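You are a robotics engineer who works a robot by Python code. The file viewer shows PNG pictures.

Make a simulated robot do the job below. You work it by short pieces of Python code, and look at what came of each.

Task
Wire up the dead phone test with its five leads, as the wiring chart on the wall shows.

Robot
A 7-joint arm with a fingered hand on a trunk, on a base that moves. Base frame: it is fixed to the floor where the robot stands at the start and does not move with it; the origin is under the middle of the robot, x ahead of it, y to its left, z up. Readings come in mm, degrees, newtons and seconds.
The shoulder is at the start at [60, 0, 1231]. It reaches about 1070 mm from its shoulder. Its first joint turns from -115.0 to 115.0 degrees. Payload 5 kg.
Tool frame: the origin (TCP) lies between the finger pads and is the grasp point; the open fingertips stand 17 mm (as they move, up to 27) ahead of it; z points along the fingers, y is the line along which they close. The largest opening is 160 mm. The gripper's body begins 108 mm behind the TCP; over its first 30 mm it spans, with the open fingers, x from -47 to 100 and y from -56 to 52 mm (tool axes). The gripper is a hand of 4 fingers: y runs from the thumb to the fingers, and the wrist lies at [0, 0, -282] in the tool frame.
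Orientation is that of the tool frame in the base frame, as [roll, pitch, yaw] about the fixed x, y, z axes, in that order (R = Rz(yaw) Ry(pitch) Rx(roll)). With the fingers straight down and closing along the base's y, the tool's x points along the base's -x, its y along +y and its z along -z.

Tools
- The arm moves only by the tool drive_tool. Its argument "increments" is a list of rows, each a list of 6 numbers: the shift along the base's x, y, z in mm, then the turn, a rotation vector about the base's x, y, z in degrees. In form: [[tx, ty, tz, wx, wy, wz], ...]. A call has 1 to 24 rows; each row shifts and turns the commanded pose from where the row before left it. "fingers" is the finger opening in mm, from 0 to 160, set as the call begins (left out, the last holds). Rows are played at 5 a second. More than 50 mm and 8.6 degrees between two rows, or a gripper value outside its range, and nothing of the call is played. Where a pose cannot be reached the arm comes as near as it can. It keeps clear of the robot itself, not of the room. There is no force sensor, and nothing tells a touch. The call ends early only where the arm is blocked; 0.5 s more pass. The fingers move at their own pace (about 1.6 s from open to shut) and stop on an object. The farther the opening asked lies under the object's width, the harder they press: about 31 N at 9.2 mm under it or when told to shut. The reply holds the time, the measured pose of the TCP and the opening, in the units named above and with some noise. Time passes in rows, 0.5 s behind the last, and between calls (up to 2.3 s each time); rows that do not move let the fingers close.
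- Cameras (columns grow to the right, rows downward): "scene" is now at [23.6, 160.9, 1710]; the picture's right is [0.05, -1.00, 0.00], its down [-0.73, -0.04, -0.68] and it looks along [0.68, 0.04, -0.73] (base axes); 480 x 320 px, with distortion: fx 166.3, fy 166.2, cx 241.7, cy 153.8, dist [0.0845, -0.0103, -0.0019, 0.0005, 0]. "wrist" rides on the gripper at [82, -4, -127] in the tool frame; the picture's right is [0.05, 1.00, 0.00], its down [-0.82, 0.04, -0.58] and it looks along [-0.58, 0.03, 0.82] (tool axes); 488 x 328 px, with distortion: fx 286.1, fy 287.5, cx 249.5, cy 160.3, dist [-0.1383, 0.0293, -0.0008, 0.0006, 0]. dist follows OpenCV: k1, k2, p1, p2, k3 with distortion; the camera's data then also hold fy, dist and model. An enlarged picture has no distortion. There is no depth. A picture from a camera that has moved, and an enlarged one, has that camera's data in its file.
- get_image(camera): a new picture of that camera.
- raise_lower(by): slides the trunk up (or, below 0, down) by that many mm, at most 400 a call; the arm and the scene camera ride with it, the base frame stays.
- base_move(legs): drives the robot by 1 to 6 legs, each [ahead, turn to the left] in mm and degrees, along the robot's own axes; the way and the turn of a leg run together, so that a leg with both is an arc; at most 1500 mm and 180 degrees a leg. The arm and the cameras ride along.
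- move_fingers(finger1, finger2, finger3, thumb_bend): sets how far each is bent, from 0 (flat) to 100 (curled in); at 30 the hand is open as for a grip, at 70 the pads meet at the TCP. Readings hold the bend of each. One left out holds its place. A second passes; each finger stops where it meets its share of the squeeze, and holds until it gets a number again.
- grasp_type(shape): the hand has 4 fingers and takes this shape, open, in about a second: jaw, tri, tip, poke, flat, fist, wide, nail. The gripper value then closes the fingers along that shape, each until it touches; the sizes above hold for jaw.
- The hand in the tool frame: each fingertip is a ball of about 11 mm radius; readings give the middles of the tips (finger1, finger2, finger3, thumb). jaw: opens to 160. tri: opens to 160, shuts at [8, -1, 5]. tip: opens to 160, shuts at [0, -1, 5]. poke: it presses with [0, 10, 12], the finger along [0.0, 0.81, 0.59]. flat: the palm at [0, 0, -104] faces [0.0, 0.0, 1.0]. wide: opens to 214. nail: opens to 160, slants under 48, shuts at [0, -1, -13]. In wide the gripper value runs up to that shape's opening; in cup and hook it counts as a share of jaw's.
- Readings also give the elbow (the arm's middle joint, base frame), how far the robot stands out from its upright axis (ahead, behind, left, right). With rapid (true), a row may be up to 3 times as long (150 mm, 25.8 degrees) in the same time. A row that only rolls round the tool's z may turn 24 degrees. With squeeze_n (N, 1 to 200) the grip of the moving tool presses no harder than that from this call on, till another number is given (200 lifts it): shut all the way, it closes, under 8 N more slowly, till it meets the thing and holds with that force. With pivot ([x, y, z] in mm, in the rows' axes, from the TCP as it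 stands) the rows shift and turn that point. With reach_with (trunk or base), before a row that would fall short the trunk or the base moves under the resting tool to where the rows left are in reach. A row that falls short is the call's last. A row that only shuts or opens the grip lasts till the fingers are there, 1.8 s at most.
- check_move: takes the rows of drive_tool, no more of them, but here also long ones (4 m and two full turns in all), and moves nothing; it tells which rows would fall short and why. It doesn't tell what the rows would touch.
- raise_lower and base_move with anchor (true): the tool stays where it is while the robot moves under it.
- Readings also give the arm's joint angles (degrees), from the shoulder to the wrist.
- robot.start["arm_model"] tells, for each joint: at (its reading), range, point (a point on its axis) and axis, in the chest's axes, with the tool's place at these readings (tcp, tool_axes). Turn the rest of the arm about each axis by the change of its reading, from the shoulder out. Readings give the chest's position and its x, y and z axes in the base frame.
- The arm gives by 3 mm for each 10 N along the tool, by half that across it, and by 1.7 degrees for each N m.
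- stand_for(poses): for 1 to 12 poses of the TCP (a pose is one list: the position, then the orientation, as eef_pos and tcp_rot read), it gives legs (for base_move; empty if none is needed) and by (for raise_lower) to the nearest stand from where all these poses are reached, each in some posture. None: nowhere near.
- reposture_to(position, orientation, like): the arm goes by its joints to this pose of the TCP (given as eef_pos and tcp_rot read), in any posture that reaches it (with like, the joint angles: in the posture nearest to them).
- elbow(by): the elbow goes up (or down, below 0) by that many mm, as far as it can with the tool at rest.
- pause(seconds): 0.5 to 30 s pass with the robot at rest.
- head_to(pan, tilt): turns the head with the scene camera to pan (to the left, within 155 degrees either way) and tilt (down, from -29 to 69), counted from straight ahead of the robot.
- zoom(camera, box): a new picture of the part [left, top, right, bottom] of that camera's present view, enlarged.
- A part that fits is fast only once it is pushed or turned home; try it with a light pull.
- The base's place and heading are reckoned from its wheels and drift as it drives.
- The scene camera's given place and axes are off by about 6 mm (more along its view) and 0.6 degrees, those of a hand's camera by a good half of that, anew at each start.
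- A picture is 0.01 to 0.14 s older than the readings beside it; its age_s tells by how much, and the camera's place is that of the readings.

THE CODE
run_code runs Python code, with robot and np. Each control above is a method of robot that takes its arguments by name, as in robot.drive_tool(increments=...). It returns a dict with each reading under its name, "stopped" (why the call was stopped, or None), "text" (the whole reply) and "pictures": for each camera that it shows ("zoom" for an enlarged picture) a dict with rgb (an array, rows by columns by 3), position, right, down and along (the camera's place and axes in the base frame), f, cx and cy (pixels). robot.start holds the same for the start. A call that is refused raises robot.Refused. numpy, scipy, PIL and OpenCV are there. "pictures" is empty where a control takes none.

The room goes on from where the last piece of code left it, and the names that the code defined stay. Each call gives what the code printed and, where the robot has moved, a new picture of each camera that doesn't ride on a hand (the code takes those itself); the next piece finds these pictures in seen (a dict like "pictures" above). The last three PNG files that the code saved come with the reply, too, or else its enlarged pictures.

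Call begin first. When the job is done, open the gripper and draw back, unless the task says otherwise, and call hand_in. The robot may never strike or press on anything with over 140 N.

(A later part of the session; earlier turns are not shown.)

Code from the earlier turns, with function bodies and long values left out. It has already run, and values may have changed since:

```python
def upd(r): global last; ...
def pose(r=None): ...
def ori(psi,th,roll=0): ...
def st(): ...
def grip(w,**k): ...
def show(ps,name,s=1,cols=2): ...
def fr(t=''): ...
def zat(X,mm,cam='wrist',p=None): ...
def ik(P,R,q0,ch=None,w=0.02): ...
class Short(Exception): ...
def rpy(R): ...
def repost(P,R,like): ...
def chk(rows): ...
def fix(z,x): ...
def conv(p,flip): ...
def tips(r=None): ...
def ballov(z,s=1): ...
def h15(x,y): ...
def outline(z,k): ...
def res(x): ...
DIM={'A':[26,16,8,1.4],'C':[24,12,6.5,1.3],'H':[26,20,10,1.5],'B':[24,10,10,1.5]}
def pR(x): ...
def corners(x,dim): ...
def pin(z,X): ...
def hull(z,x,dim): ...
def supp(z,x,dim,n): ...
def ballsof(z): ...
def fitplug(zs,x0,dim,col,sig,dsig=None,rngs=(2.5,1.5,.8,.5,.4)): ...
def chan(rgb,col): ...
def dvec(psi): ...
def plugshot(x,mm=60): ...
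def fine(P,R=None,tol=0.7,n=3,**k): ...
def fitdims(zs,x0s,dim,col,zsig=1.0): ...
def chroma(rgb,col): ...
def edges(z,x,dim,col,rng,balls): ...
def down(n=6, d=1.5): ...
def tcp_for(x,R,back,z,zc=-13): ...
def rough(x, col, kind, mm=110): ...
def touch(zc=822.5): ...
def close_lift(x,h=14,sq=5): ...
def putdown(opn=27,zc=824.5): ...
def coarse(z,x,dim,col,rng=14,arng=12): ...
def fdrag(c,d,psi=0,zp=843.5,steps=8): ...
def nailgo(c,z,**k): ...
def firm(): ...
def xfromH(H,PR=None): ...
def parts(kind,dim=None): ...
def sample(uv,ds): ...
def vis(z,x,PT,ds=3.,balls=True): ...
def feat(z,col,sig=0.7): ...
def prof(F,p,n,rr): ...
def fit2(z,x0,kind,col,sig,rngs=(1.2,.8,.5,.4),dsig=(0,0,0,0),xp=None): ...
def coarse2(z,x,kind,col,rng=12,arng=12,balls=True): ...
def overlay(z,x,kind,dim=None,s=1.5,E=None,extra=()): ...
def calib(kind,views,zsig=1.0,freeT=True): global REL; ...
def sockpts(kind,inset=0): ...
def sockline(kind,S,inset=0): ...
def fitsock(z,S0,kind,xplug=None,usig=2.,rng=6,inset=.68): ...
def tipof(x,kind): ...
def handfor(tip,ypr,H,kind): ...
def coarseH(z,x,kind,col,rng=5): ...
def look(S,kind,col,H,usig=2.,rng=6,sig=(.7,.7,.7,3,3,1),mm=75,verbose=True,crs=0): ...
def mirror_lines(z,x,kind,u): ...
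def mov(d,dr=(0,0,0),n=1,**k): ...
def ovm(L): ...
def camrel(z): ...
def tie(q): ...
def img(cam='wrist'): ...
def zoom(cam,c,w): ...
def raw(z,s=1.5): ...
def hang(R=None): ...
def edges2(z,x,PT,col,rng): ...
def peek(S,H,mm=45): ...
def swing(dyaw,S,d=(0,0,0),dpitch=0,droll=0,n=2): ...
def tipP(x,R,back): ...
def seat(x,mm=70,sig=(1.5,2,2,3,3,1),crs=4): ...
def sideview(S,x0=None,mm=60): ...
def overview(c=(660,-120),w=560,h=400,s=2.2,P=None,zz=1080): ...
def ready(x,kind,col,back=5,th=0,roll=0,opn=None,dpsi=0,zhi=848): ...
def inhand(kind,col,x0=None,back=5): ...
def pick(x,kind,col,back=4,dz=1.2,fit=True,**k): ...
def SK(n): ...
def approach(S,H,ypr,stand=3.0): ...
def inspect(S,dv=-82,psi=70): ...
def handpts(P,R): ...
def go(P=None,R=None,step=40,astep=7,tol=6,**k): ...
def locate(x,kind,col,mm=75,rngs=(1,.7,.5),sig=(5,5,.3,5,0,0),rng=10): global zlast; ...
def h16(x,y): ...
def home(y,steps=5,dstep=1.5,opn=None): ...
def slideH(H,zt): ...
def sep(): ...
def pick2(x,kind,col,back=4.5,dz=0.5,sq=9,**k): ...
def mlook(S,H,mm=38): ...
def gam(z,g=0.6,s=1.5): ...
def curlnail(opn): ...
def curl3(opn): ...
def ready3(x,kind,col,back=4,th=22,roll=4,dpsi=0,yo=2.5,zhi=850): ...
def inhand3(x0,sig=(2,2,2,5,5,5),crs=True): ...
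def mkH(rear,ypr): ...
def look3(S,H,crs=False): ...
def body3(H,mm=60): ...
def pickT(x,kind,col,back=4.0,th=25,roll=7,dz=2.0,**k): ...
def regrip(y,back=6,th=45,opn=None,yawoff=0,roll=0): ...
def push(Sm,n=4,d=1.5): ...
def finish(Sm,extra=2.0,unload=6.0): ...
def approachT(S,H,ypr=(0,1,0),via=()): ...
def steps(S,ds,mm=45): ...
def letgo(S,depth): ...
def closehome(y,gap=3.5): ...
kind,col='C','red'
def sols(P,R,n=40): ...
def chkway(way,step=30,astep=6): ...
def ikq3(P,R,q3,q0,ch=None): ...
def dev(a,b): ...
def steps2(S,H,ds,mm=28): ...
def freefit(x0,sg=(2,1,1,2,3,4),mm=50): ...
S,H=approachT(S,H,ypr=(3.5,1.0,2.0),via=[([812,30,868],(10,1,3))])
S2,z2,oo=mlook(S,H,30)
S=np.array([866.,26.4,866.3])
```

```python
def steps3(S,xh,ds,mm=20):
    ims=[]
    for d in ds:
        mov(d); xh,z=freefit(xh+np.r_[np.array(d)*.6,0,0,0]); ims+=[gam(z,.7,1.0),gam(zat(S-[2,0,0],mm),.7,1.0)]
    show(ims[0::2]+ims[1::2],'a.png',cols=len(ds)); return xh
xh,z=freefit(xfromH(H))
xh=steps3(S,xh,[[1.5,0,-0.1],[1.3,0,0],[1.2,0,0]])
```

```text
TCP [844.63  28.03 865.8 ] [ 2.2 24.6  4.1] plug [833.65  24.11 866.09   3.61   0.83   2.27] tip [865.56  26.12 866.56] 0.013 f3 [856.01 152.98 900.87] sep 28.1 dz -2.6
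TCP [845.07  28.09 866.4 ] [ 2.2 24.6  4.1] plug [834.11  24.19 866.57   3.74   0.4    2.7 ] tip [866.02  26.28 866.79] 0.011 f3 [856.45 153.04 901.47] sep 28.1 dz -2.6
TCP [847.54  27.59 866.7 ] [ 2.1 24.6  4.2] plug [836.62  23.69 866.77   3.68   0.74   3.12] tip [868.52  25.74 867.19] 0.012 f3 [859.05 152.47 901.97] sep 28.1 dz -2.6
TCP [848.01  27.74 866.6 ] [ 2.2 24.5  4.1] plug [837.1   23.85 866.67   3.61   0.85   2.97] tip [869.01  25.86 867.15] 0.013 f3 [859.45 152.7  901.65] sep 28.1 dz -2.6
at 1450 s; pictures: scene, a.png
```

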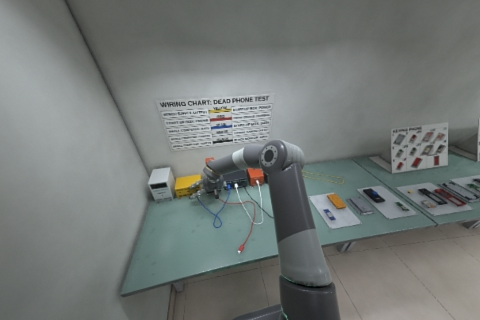

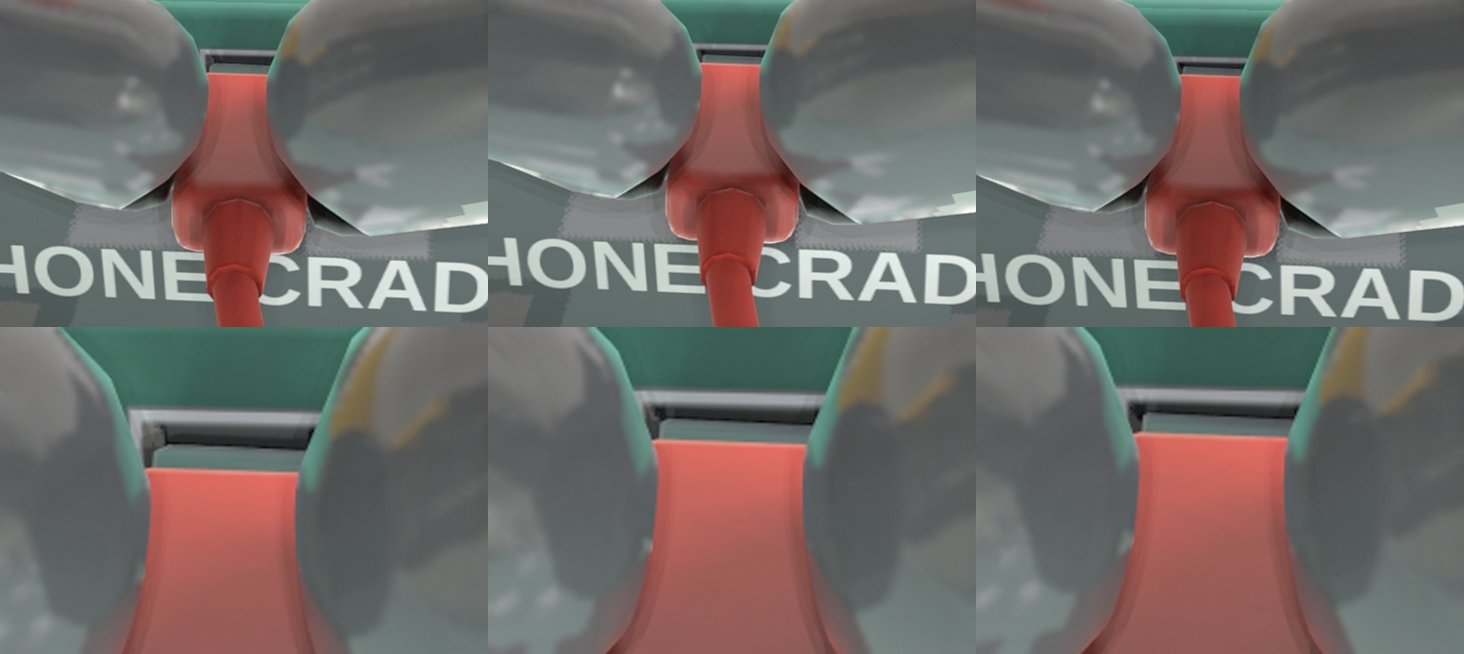

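```python
xh=steps3(S,xh,[[1.2,0,0],[1.2,0,0]])
```

```text
TCP [847.57  27.68 866.4 ] [ 2.1 24.6  4.1] plug [835.86  23.72 866.39   3.75   0.86   3.46] tip [867.76  25.81 866.86] 0.011 f3 [858.83 152.45 901.97] sep 28.1 dz -2.6
TCP [848.61  27.97 867.1 ] [ 2.6 24.7  4. ] plug [836.27  23.83 867.13   3.9    0.24   3.38] tip [868.17  26.01 867.27] 0.018 f3 [859.3  153.26 901.88] sep 28.1 dz -2.6
at 1451 s; pictures: scene, a.png
```

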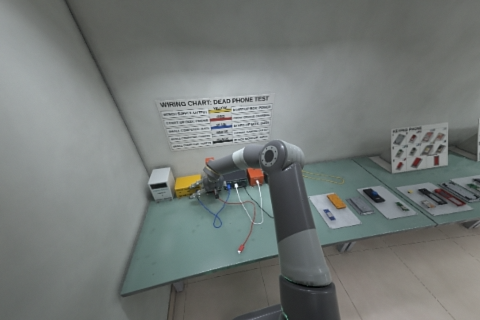

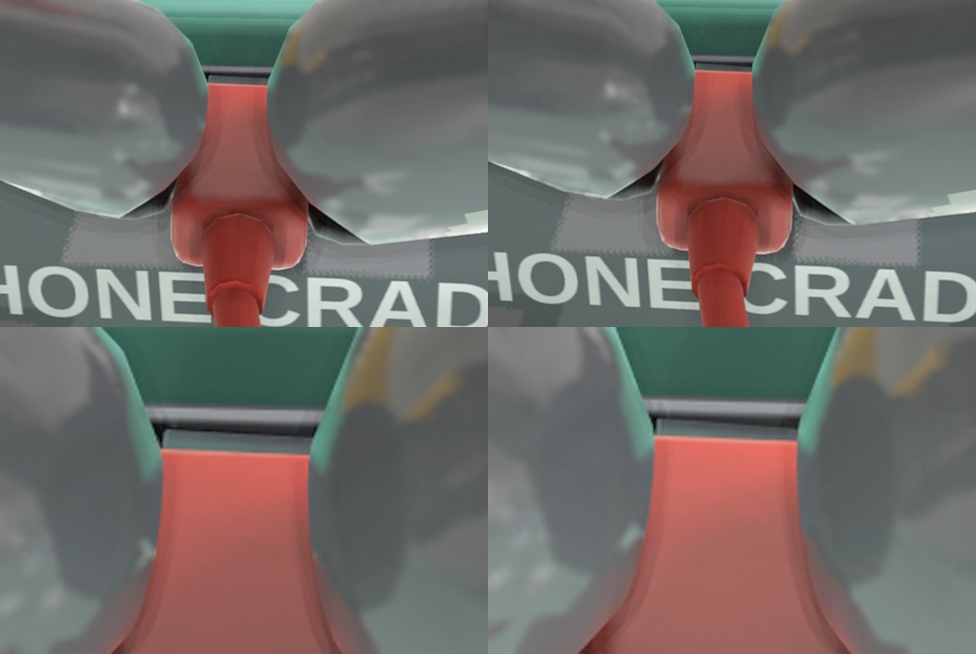

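```python
swing(-1.2,tipof(xh,kind)-[1.5,0,0],d=[-1.0,0,0],droll=-2.8,n=3); xh=steps3(S,xh+[0,.5,0,-1,0,-2.5],[[0,0,0],[1.2,0,0],[1.0,0,0]]); fr()
```

```text
TCP [848.68  28.16 867.1 ] [ 2.9 25.   1.6] plug [836.52  24.15 866.98   3.5    0.45   0.74] tip [868.44  26.1  867.23] 0.016 f3 [860.97 154.83 898.02] sep 28.1 dz -2.6
TCP [848.71  28.25 867.  ] [ 2.9 25.   1.5] plug [836.57  24.26 866.83   3.53   0.63   0.93] tip [868.49  26.23 867.18] 0.016 f3 [861.09 154.96 897.72] sep 28.1 dz -2.6
TCP [848.71  28.25 867.  ] [ 2.9 25.   1.5] plug [836.65  24.26 866.76   3.62   0.67   1.21] tip [868.56  26.28 867.14] 0.019 f3 [861.09 154.96 897.72] sep 28.1 dz -2.6
 fingers 132.0 [[30.2, 126.1, -16.4], [0.1, 10.4, -10.2], [-30.0, 126.4, -16.6], [0.4, -17.7, -12.8]] [0.0, 74.0, 0.0, 59.0]
at 1454 s; pictures: scene, a.png
```

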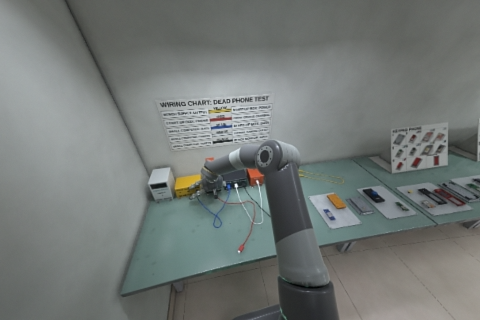

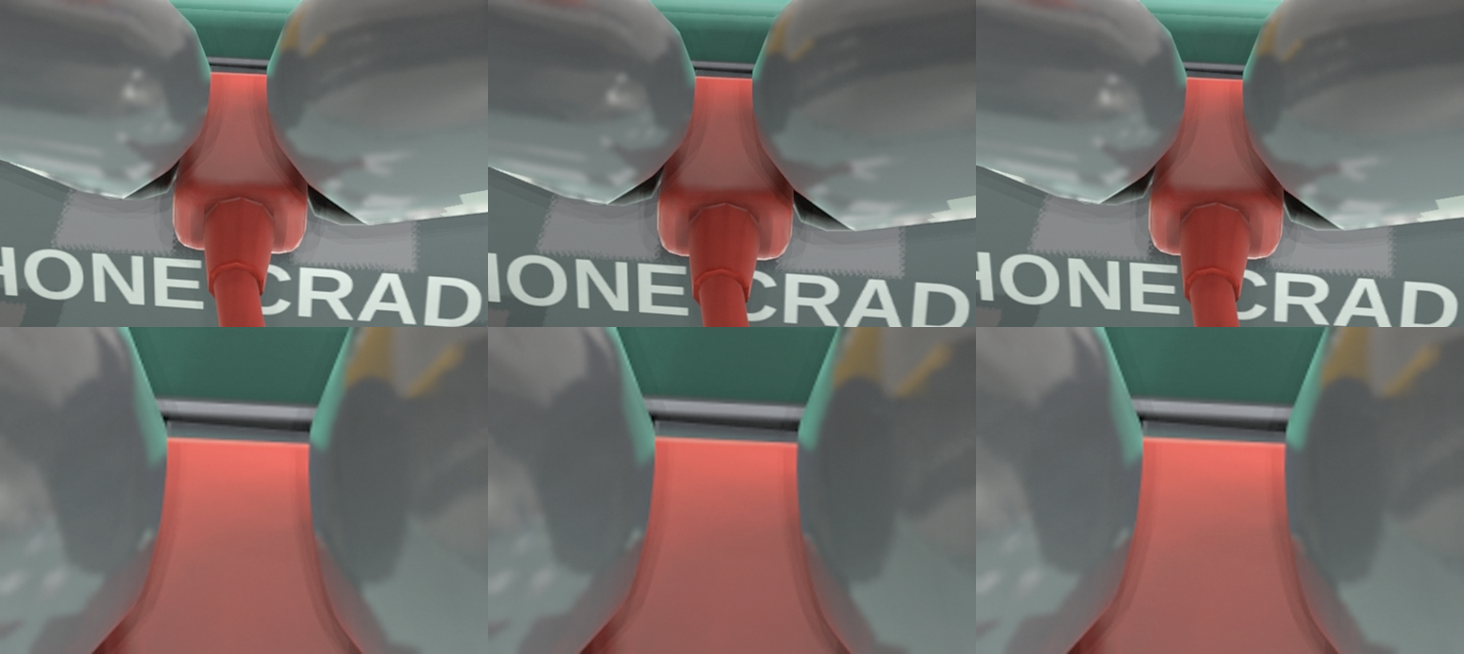

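```python
swing(1.6,tipof(xh,kind)-[1.5,0,0],d=[0,0,0],n=2); xh=steps3(S,xh,[[0,0,0],[1.0,0,0],[1.0,0,0]]); fr()
```

```text
TCP [850.38  28.54 867.  ] [ 4.1 24.6  1.2] plug [835.44  23.55 866.58   5.45   1.49   3.37] tip [867.26  26.58 867.41] 0.019 f3 [859.73 157.81 899.47] sep 26.8 dz -0.9
TCP [850.45  28.41 867.  ] [ 4.2 24.7  1.2] plug [835.53  23.42 866.57   5.99   1.5    4.35] tip [867.32  26.76 867.4 ] 0.018 f3 [859.51 157.69 899.5 ] sep 26.8 dz -0.9
TCP [850.54  28.38 867.1 ] [ 4.2 24.6  1.2] plug [835.48  23.36 866.83   6.01   1.24   4.39] tip [867.27  26.71 867.52] 0.020 f3 [859.67 157.67 899.57] sep 26.8 dz -0.9
 fingers 131.8 [[30.2, 126.1, -16.4], [0.1, 9.9, -12.0], [-30.4, 128.7, -19.1], [0.5, -16.9, -12.9]] [0.0, 75.0, 0.0, 59.0]
at 1457 s; pictures: scene, a.png
```

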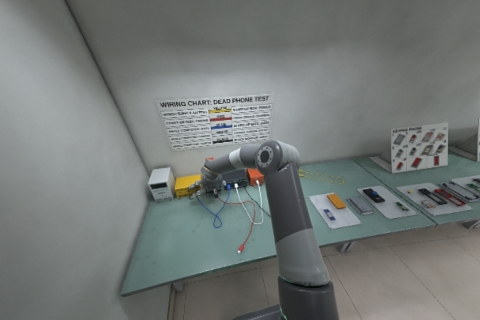

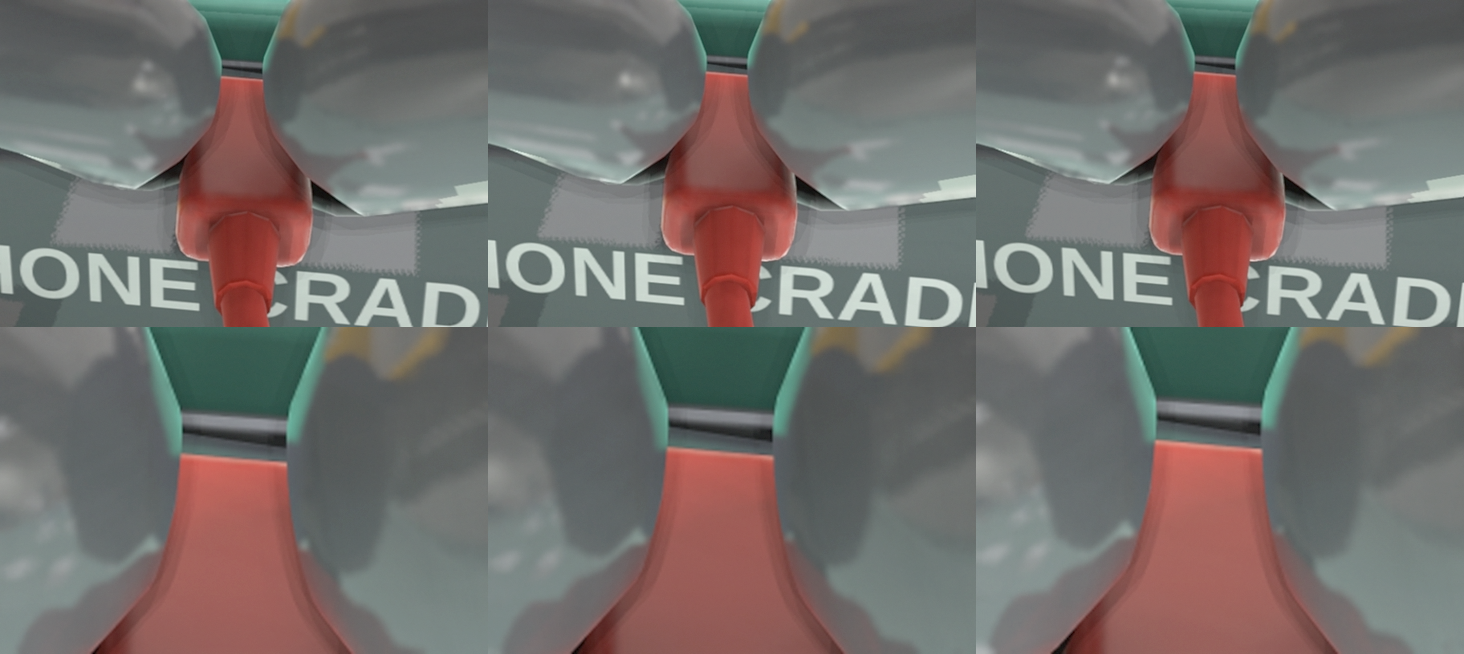

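```python
mov([-2.0,0,0]); print(pose()[0],hang()); a0=gam(zat(S-[14,0,0],55))
grip(DIM[kind][1]+10.5,squeeze_n=200); a=gam(zat(S-[14,0,0],55)); print(pose()[0],hang()); mov([-10,0,8],n=2); mov([-10,0,14],n=2)
y,o=seat(np.r_[836,23.5,866,5,2,0],crs=4); show([a0,a,o,raw(img())],'a.png')
```

```text
[850.54  28.38 867.1 ] [ 4.2 24.7  1.1]
[852.82  28.89 866.2 ] [ 4.6 24.9  1.4]
plug [834.72  22.88 866.68   6.63   0.33   3.4 ] rms 0.019 balls mid in plug frame [-7.5   5.37 31.93]
at 1461 s; pictures: scene, a.png
```

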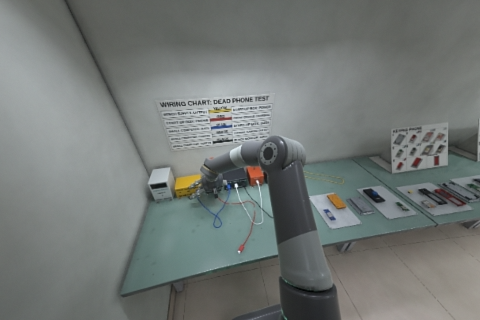

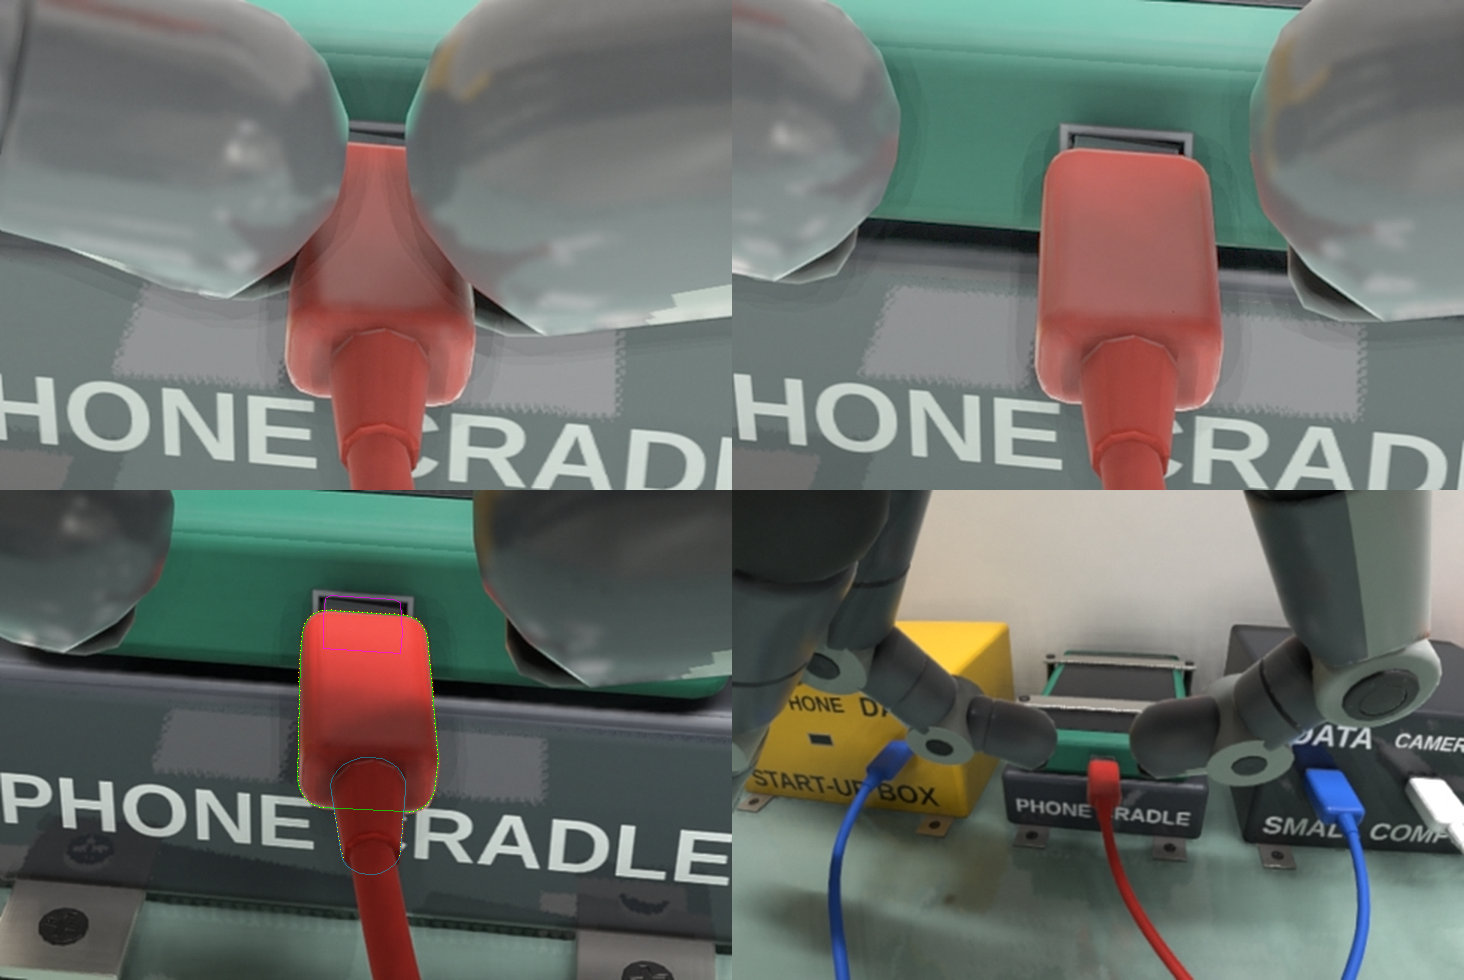

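```python
y=regrip(y,back=5.5,roll=2); st(); print(tips())
```

```text
plug [833.36  21.9  866.66   6.88   0.52   3.24] rms 0.017 balls mid in plug frame [-13.87  -0.08  20.32]
plug [833.44  22.55 866.66   6.73   0.51   4.  ] rms 0.018 balls mid in plug frame [-2.76 -1.3   9.2 ]
plug [834.03  22.11 867.46   6.86   0.68   3.45] rms 0.015 balls mid in plug frame [ 5.66  0.39 -0.13]
plug [835.28  23.27 865.26   6.75   0.62   3.25] rms 0.020 balls mid in plug frame [ 5.42 -1.25 -0.13]
P [837.1   23.47 868.3 ] z [ 0.7   0.11 -0.7 ] y [-0.12  0.99  0.04] w 25.4 q [11.5, 47.7, 32.1, 109.2, -145.3, 30.9, 30.3] elb [ 449.69 -178.05 1371.1 ] chest [  82.59 -138.87 1134.5 ]
[[790.45 144.   862.24]
 [838.97  46.29 865.09]
 [832.7  148.35 904.34]
 [842.66  -0.94 865.16]]
at 1470 s; pictures: scene, a.png
```

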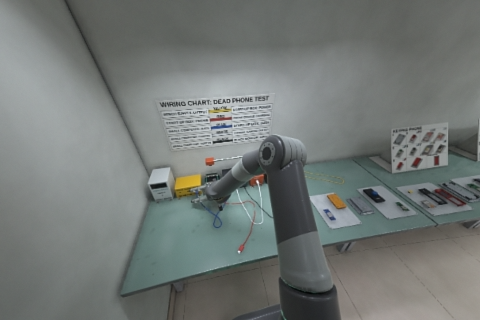

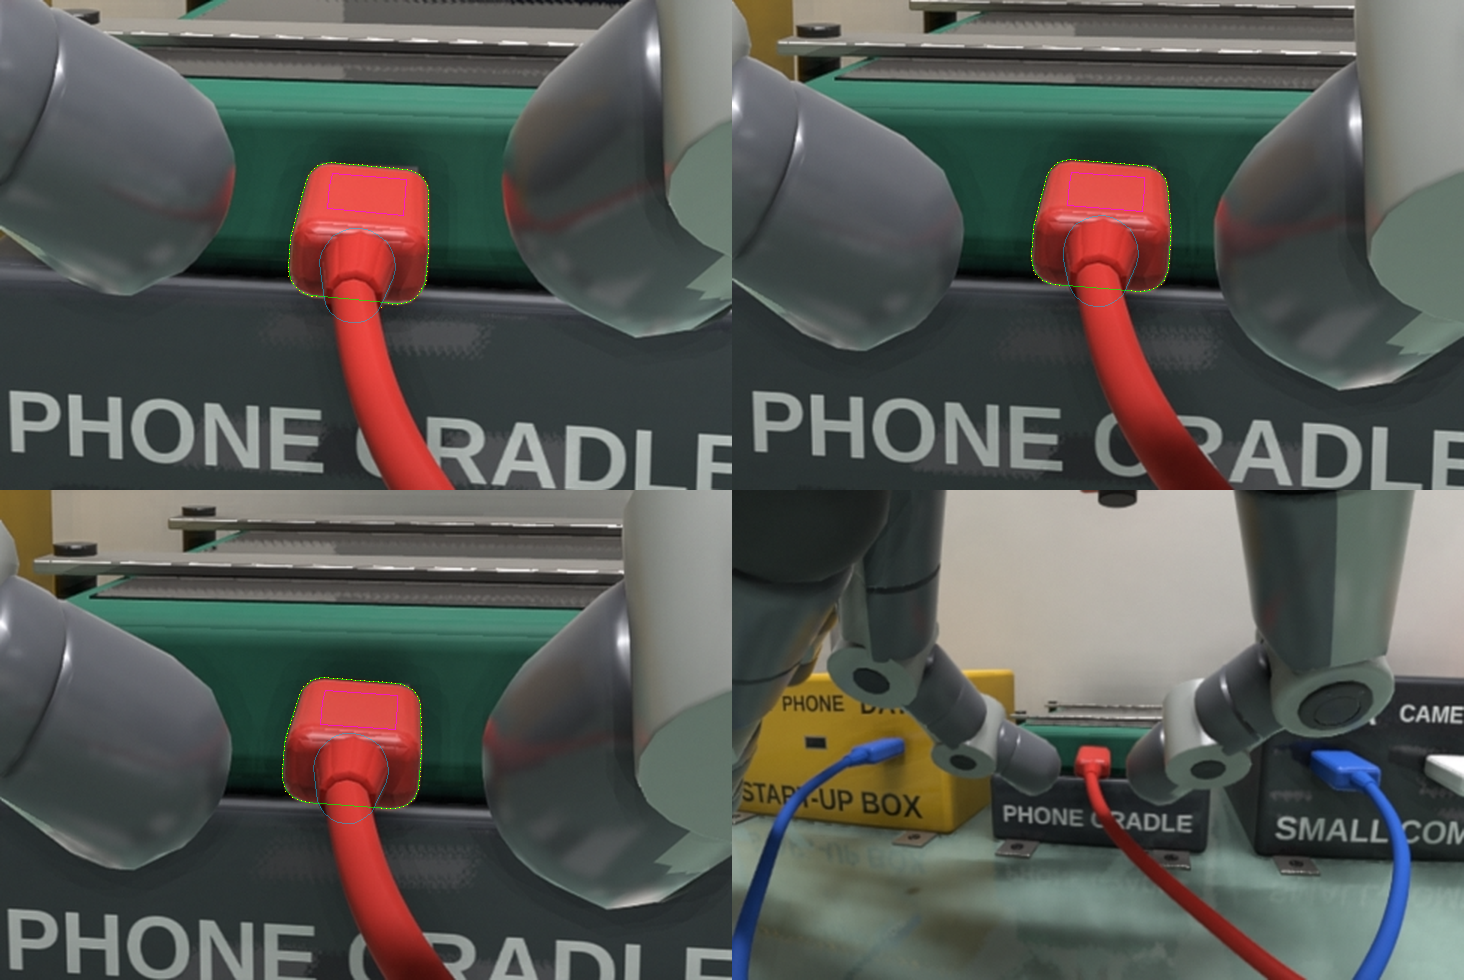

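```python
mov([0,0.5,0]); Sm=closehome(y,4.8); print(Sm); push(Sm,6); print(tips())
```

```text
closed tip 10.9 [[29.8, 113.6, -5.1], [0.8, 13.8, 5.3], [-30.9, 112.7, -3.2], [-0.2, -15.8, 2.8]] [12.0, 69.0, 12.0, 67.0]
closed tip 10.9 [[30.0, 101.0, 1.8], [0.8, 13.8, 5.3], [-29.1, 104.9, -0.2], [-0.2, -15.8, 2.8]] [22.0, 69.0, 18.0, 67.0]
[835.68  22.68 870.1 ] [ 4.9 45.2  2.9]
flat fingers 130.5 [[30.0, 124.9, -15.2], [0.8, 13.8, 5.3], [-29.6, 126.4, -15.6], [-0.2, -15.8, 2.8]] [0.0, 69.0, 0.0, 67.0]
[835.68  22.68 870.1 ] [ 4.9 45.2  3. ]
[835.74  27.29 870.5 ] [-0.5 44.6  0.8]
[865.07  26.8  865.58]
TCP [836.06  27.29 870.4 ] [-0.5 44.6  0.8]
TCP [836.31  27.42 871.  ] [-0.5 44.5  0.8]
TCP [836.06  27.61 870.6 ] [-0.6 44.5  0.8]
TCP [838.21  26.79 870.2 ] [-0.6 44.5  0.8]
TCP [841.24  26.73 869.  ] [-0.6 44.5  0.8]
TCP [841.47  26.76 869.2 ] [-0.6 44.5  0.8]
[[808.87 152.37 860.76]
 [844.62  40.6  865.  ]
 [851.73 152.83 902.33]
 [843.71  12.37 867.76]]
at 1479 s; pictures: scene, a.png
```

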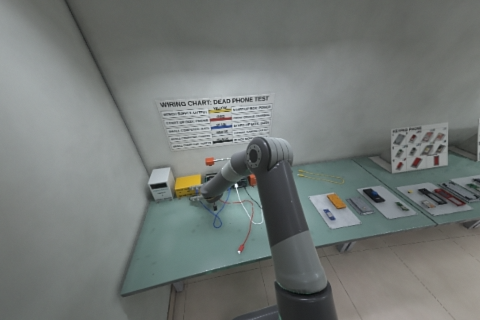

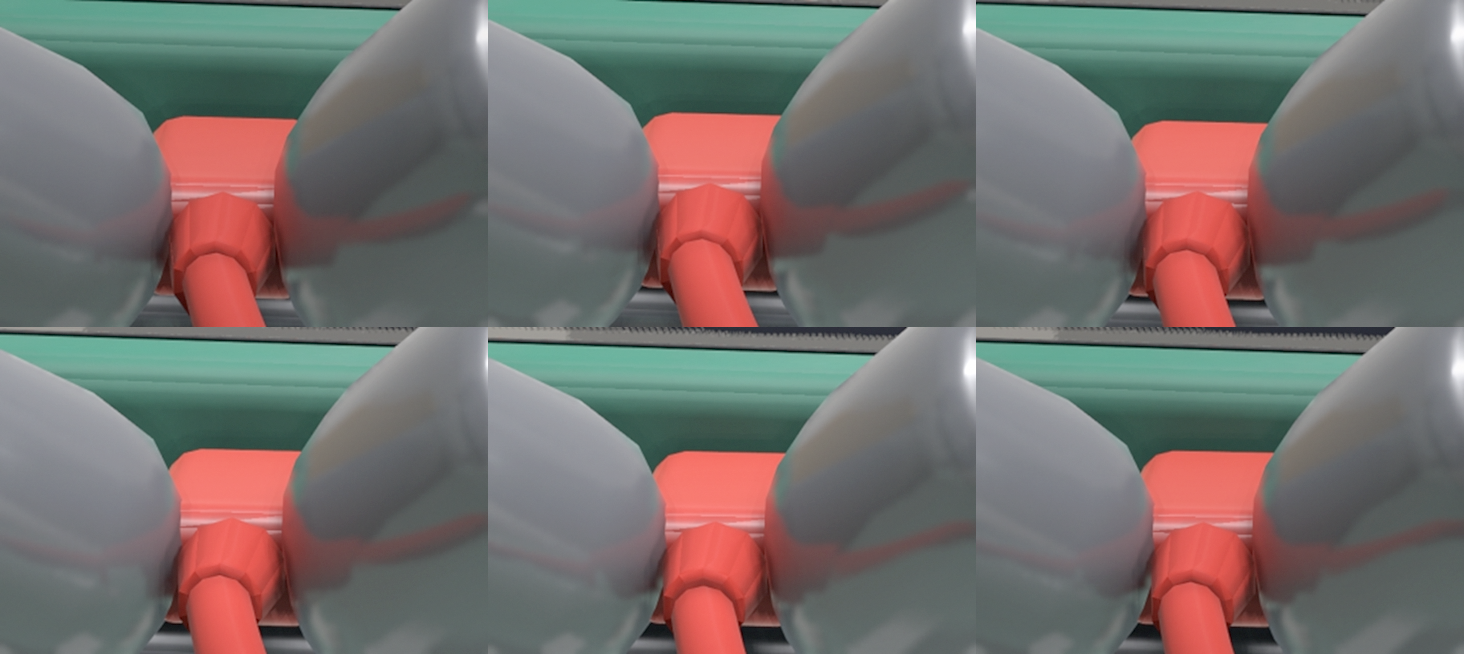

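```python
finish(Sm,1.5,6.0)
upd(robot.grasp_type(shape='nail')); grip(30)
S=np.array([866.,26.5,866.])
o=inspect(S,-82,60); show(o+[raw(img())],'b.png'); st()
```

```text
1.5 TCP [841.72  26.57 869.1 ] [-0.5 44.4  0.8]
-6.0 TCP [840.93  26.41 869.3 ] [-0.6 44.7  0.8]
-1.5 TCP [840.93  26.41 869.2 ] [-0.5 44.7  0.8]
5.5 TCP [841.5   26.54 869.  ] [-0.5 44.5  0.8]
-4.0 TCP [841.05  26.48 869.  ] [-0.5 44.6  0.8]
plug [842.73  25.37 868.83  -0.22  -0.44  -0.57] front [867.93  25.28 868.64] 0.019868923681871216
P [772.48 -56.1  896.7 ] z [ 0.09  0.15 -0.98] y [-0.87  0.5  -0.  ] w 80.0 q [31.8, 54.8, 54.4, 90.3, -60.4, 60.8, -133.1] elb [ 440.61 -280.42 1339.  ] chest [  83.06 -139.34 1133.6 ]
at 1494 s; pictures: scene, a.png, b.png
```

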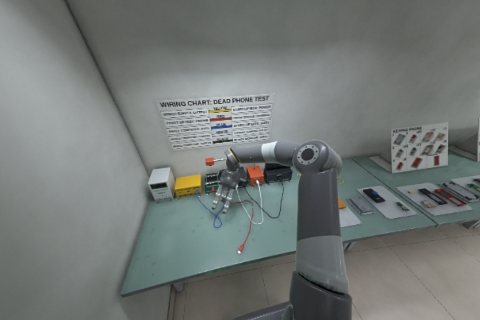

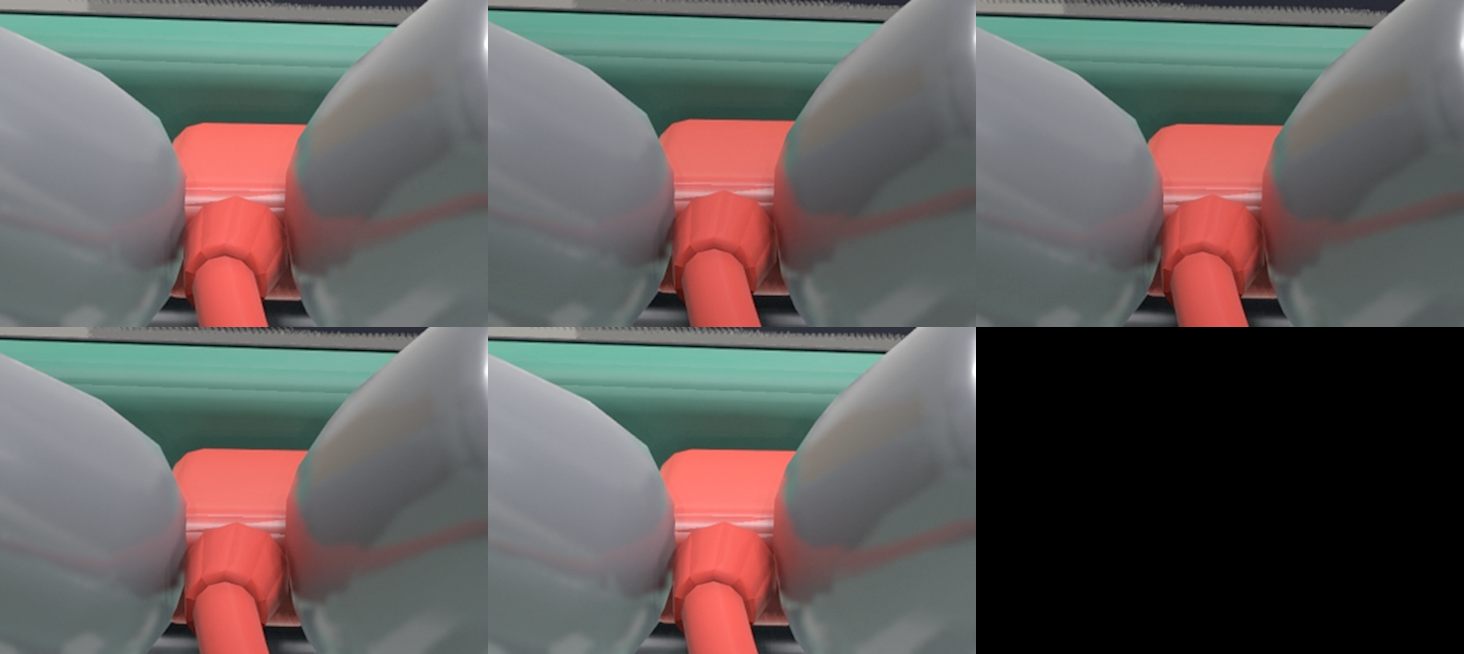

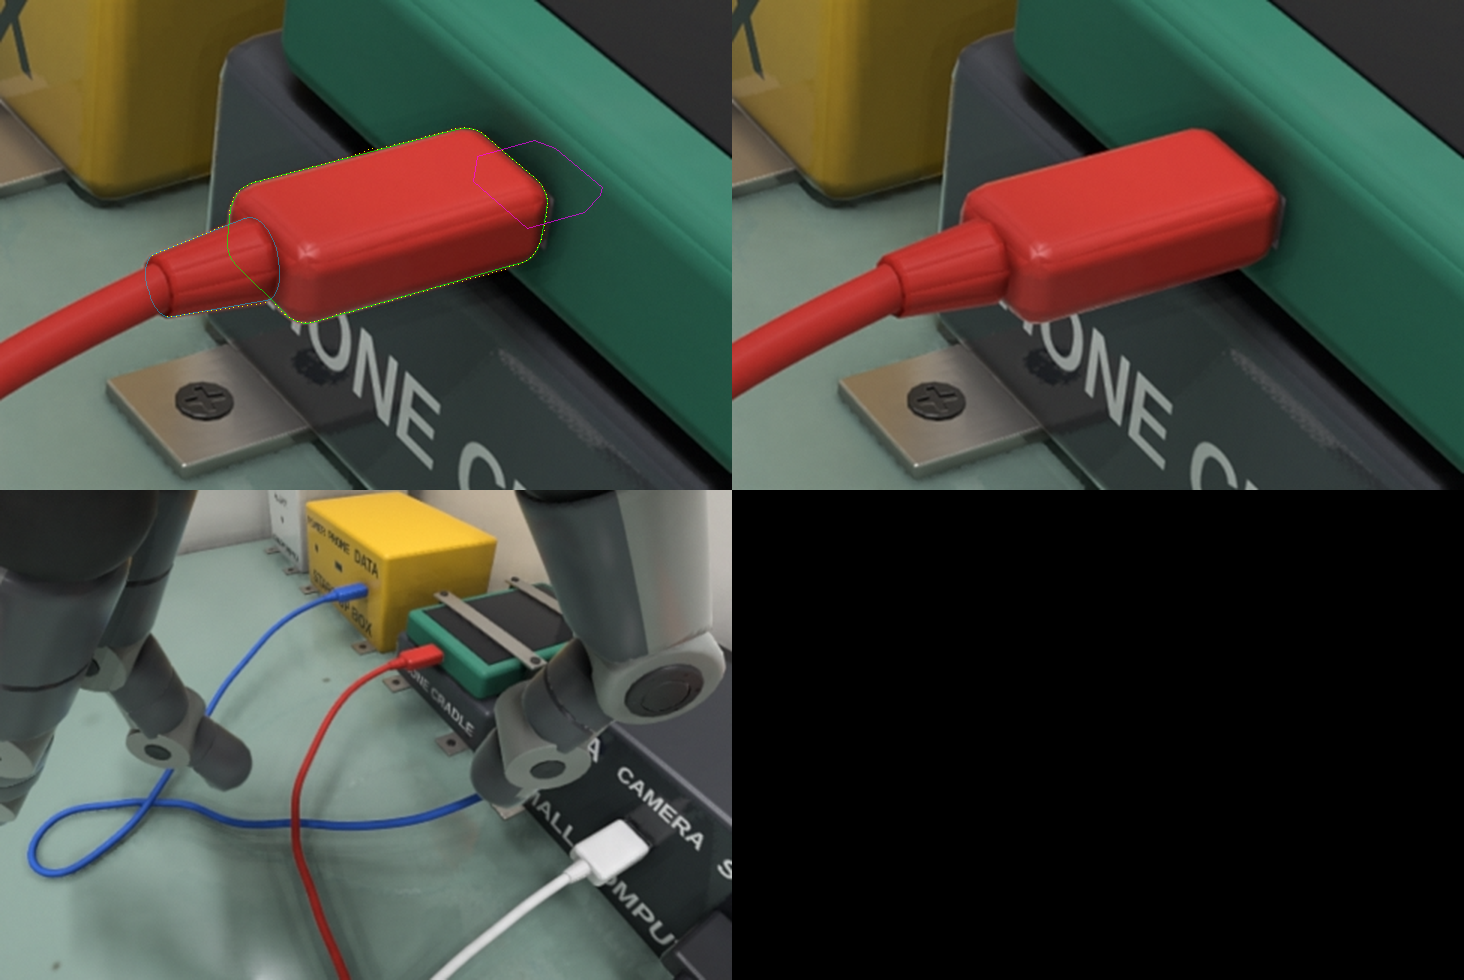

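```python
go([730,-60,960],ori(30,0))
upd(robot.raise_lower(by=120,anchor=True))
p,r=overview(c=(620,-70),w=520,h=420,s=2.0,P=[490,-90,1060]); st()
show([r],'a.png'); show([raw(p)],'b.png')
```

```text
P [ 491.22  -89.   1060.8 ] z [ 0.01  0.   -1.  ] y [-0.  1.  0.] w 158.5 q [52.4, 14.3, 64.4, 136.6, -32.6, 45.0, -73.7] elb [ 240.52 -204.9  1624.1 ] chest [  82.9  -138.55 1255.7 ]
at 1501 s; pictures: scene, a.png, b.png
```

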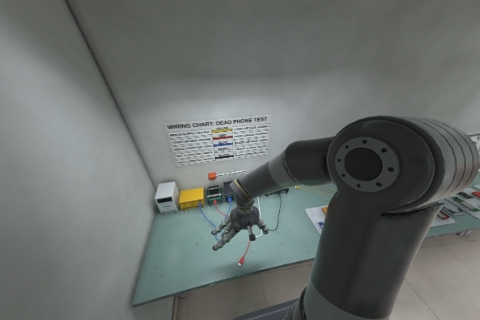

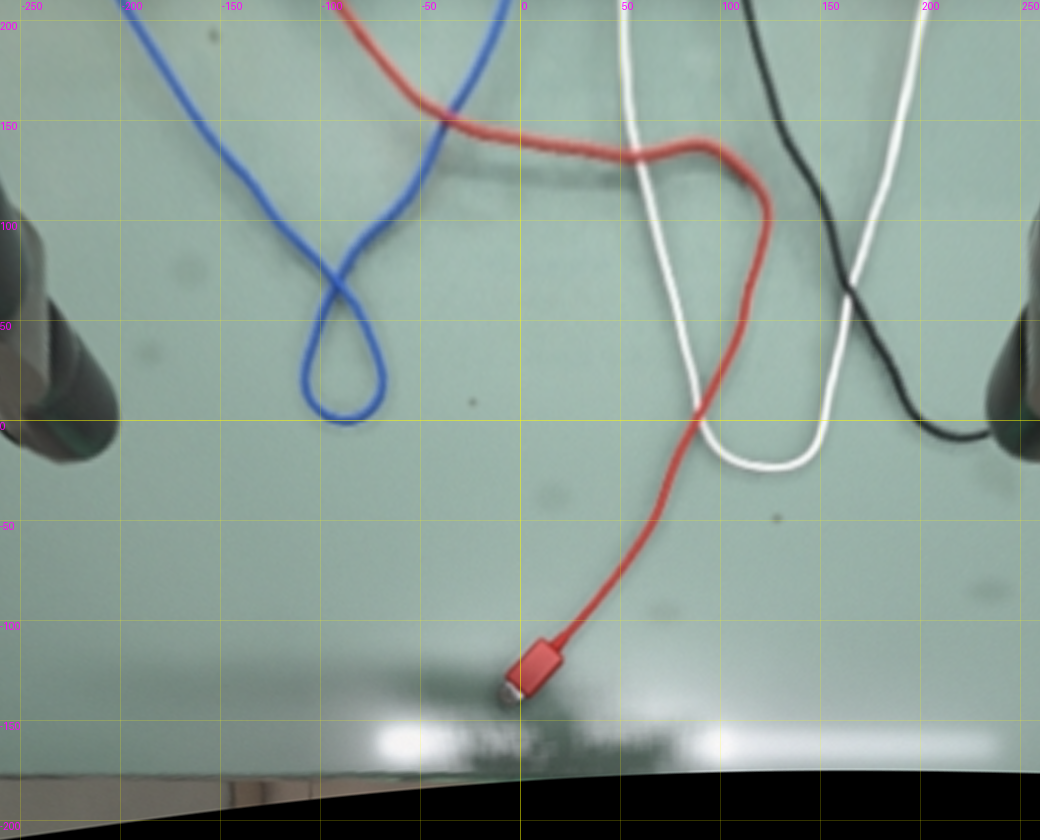

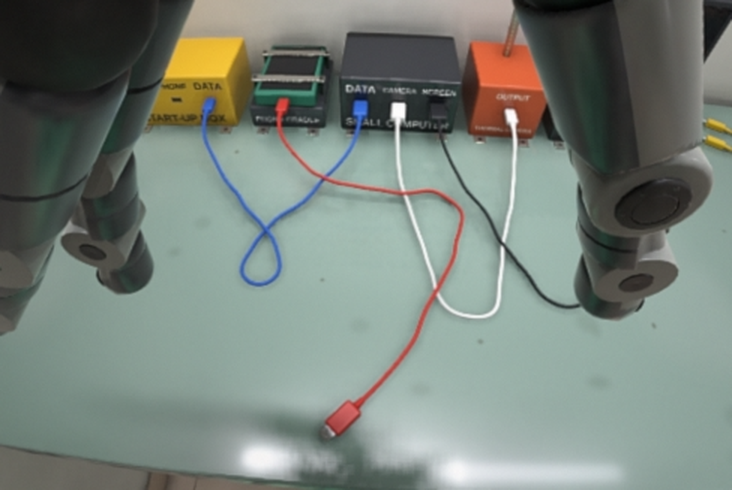

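```python
kind,col='A','red'
upd(robot.grasp_type(shape='nail')); grip(27.5,squeeze_n=200)
go([505,-85,960],ori(-20,0)); go([500,-82,890],ori(-42,0)); st()
x,rms,o=locate([506,-86,0,138,0,0],kind,col); print(x,rms); xA=x.copy()
show([o,raw(zlast),raw(img())],'a.png')
```

```text
P [500.61 -82.96 888.3 ] z [-0. -0. -1.] y [ 0.67  0.74 -0.  ] w 28.0 q [10.7, 36.9, 20.2, 134.9, -55.1, 17.9, 2.9] elb [ 405.58 -176.97 1542.  ] chest [  82.46 -138.3  1255.6 ]
[505.11 -82.87 826.07 136.9    0.     0.  ] 0.022936953101043843
at 1506 s; pictures: scene, a.png
```

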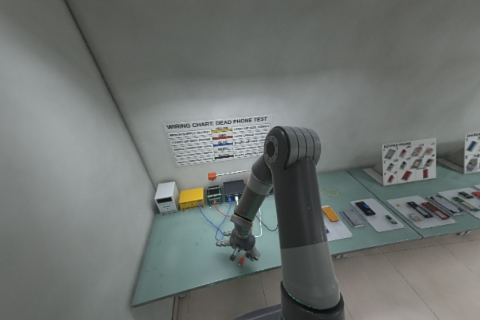

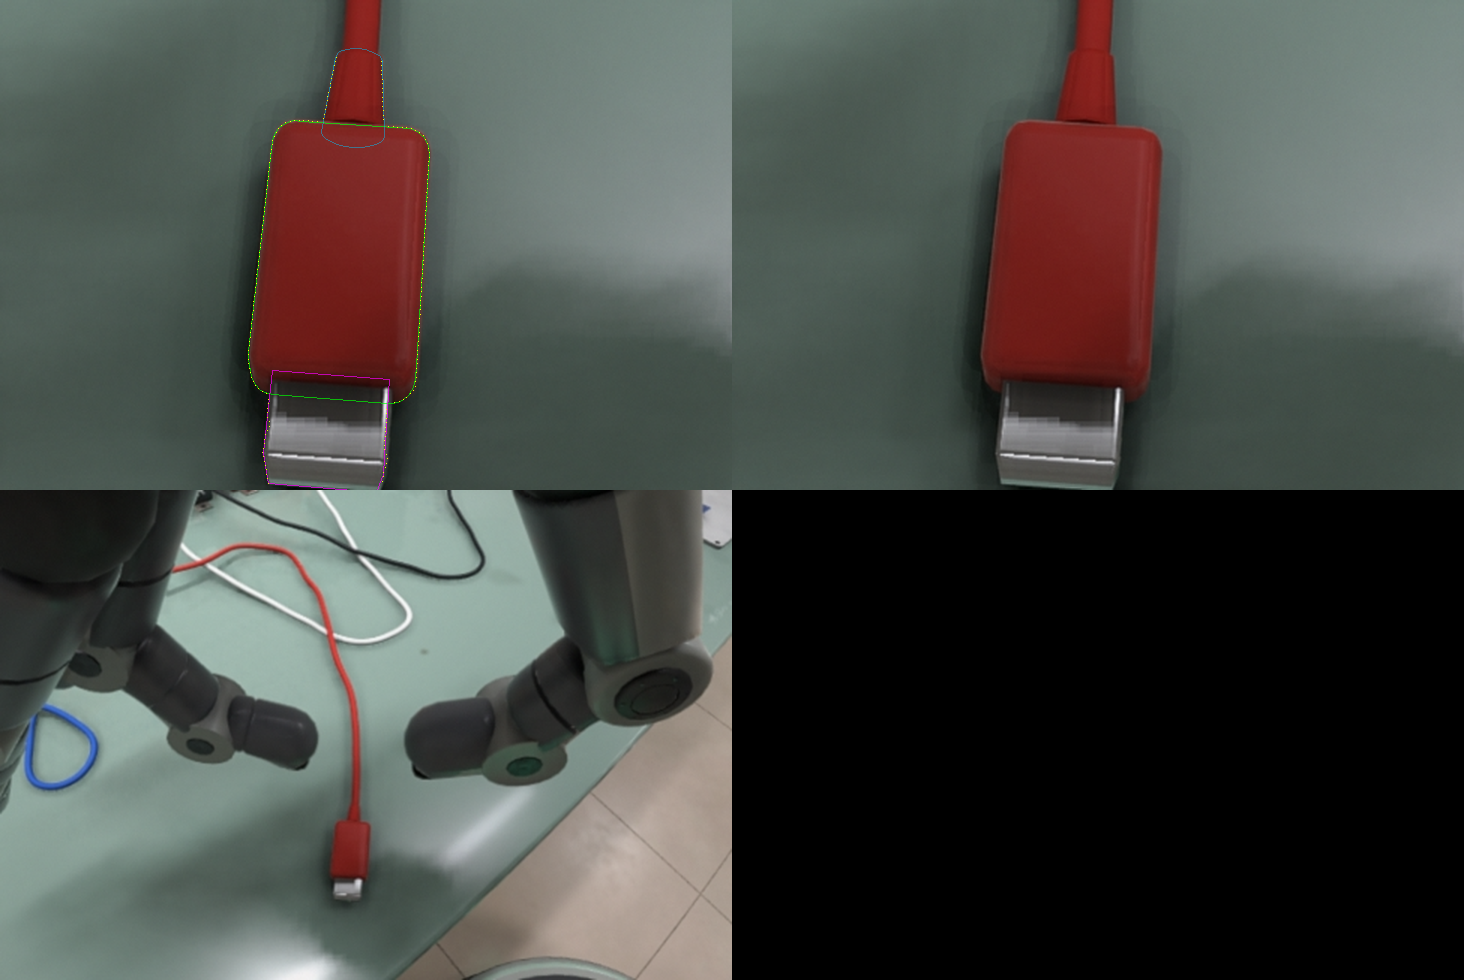

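```python
pick(xA,kind,col,back=11,fit=False,dpsi=-180,roll=1.5); st()
```

```text
loc [505.85 -83.95 826.79 136.96   0.     0.  ] 0.026028144458027168
loc [504.36 -84.46 827.26 136.87   0.     0.  ] 0.03974530723222641 off [ 0.48 -1.03]
loc [505.34 -82.75 826.82 136.83   0.     0.  ] 0.03076658773268338 off [-0.12 -0.27]
touch z 823.7 roll 1.8
shut nail 9.3 [[29.5, 105.5, -1.3], [-0.9, 13.5, -11.9], [-29.6, 107.8, -2.4], [-0.4, -18.9, -13.7]] [18.0, 73.0, 15.0, 58.0]
lift nail 8.8 [[29.8, 100.0, 2.3], [-0.9, 13.5, -11.9], [-29.6, 103.7, 1.1], [-0.4, -18.9, -13.7]] [22.0, 73.0, 20.0, 58.0]
firm w=5.5 fingers 132.7 [[30.0, 125.7, -16.4], [0.9, 12.3, -10.8], [-29.3, 126.5, -16.2], [-0.1, -19.3, -12.9]] [0.0, 73.0, 0.0, 58.0]
P [498.74 -76.54 846.6 ] z [ 0.02  0.02 -1.  ] y [0.68 0.73 0.03] w 132.7 q [-1.9, 42.0, 7.3, 134.3, -57.8, 5.1, 15.6] elb [ 429.92 -119.62 1518.9 ] chest [  80.85 -138.71 1255.5 ]
at 1517 s; pictures: scene, a.png
```

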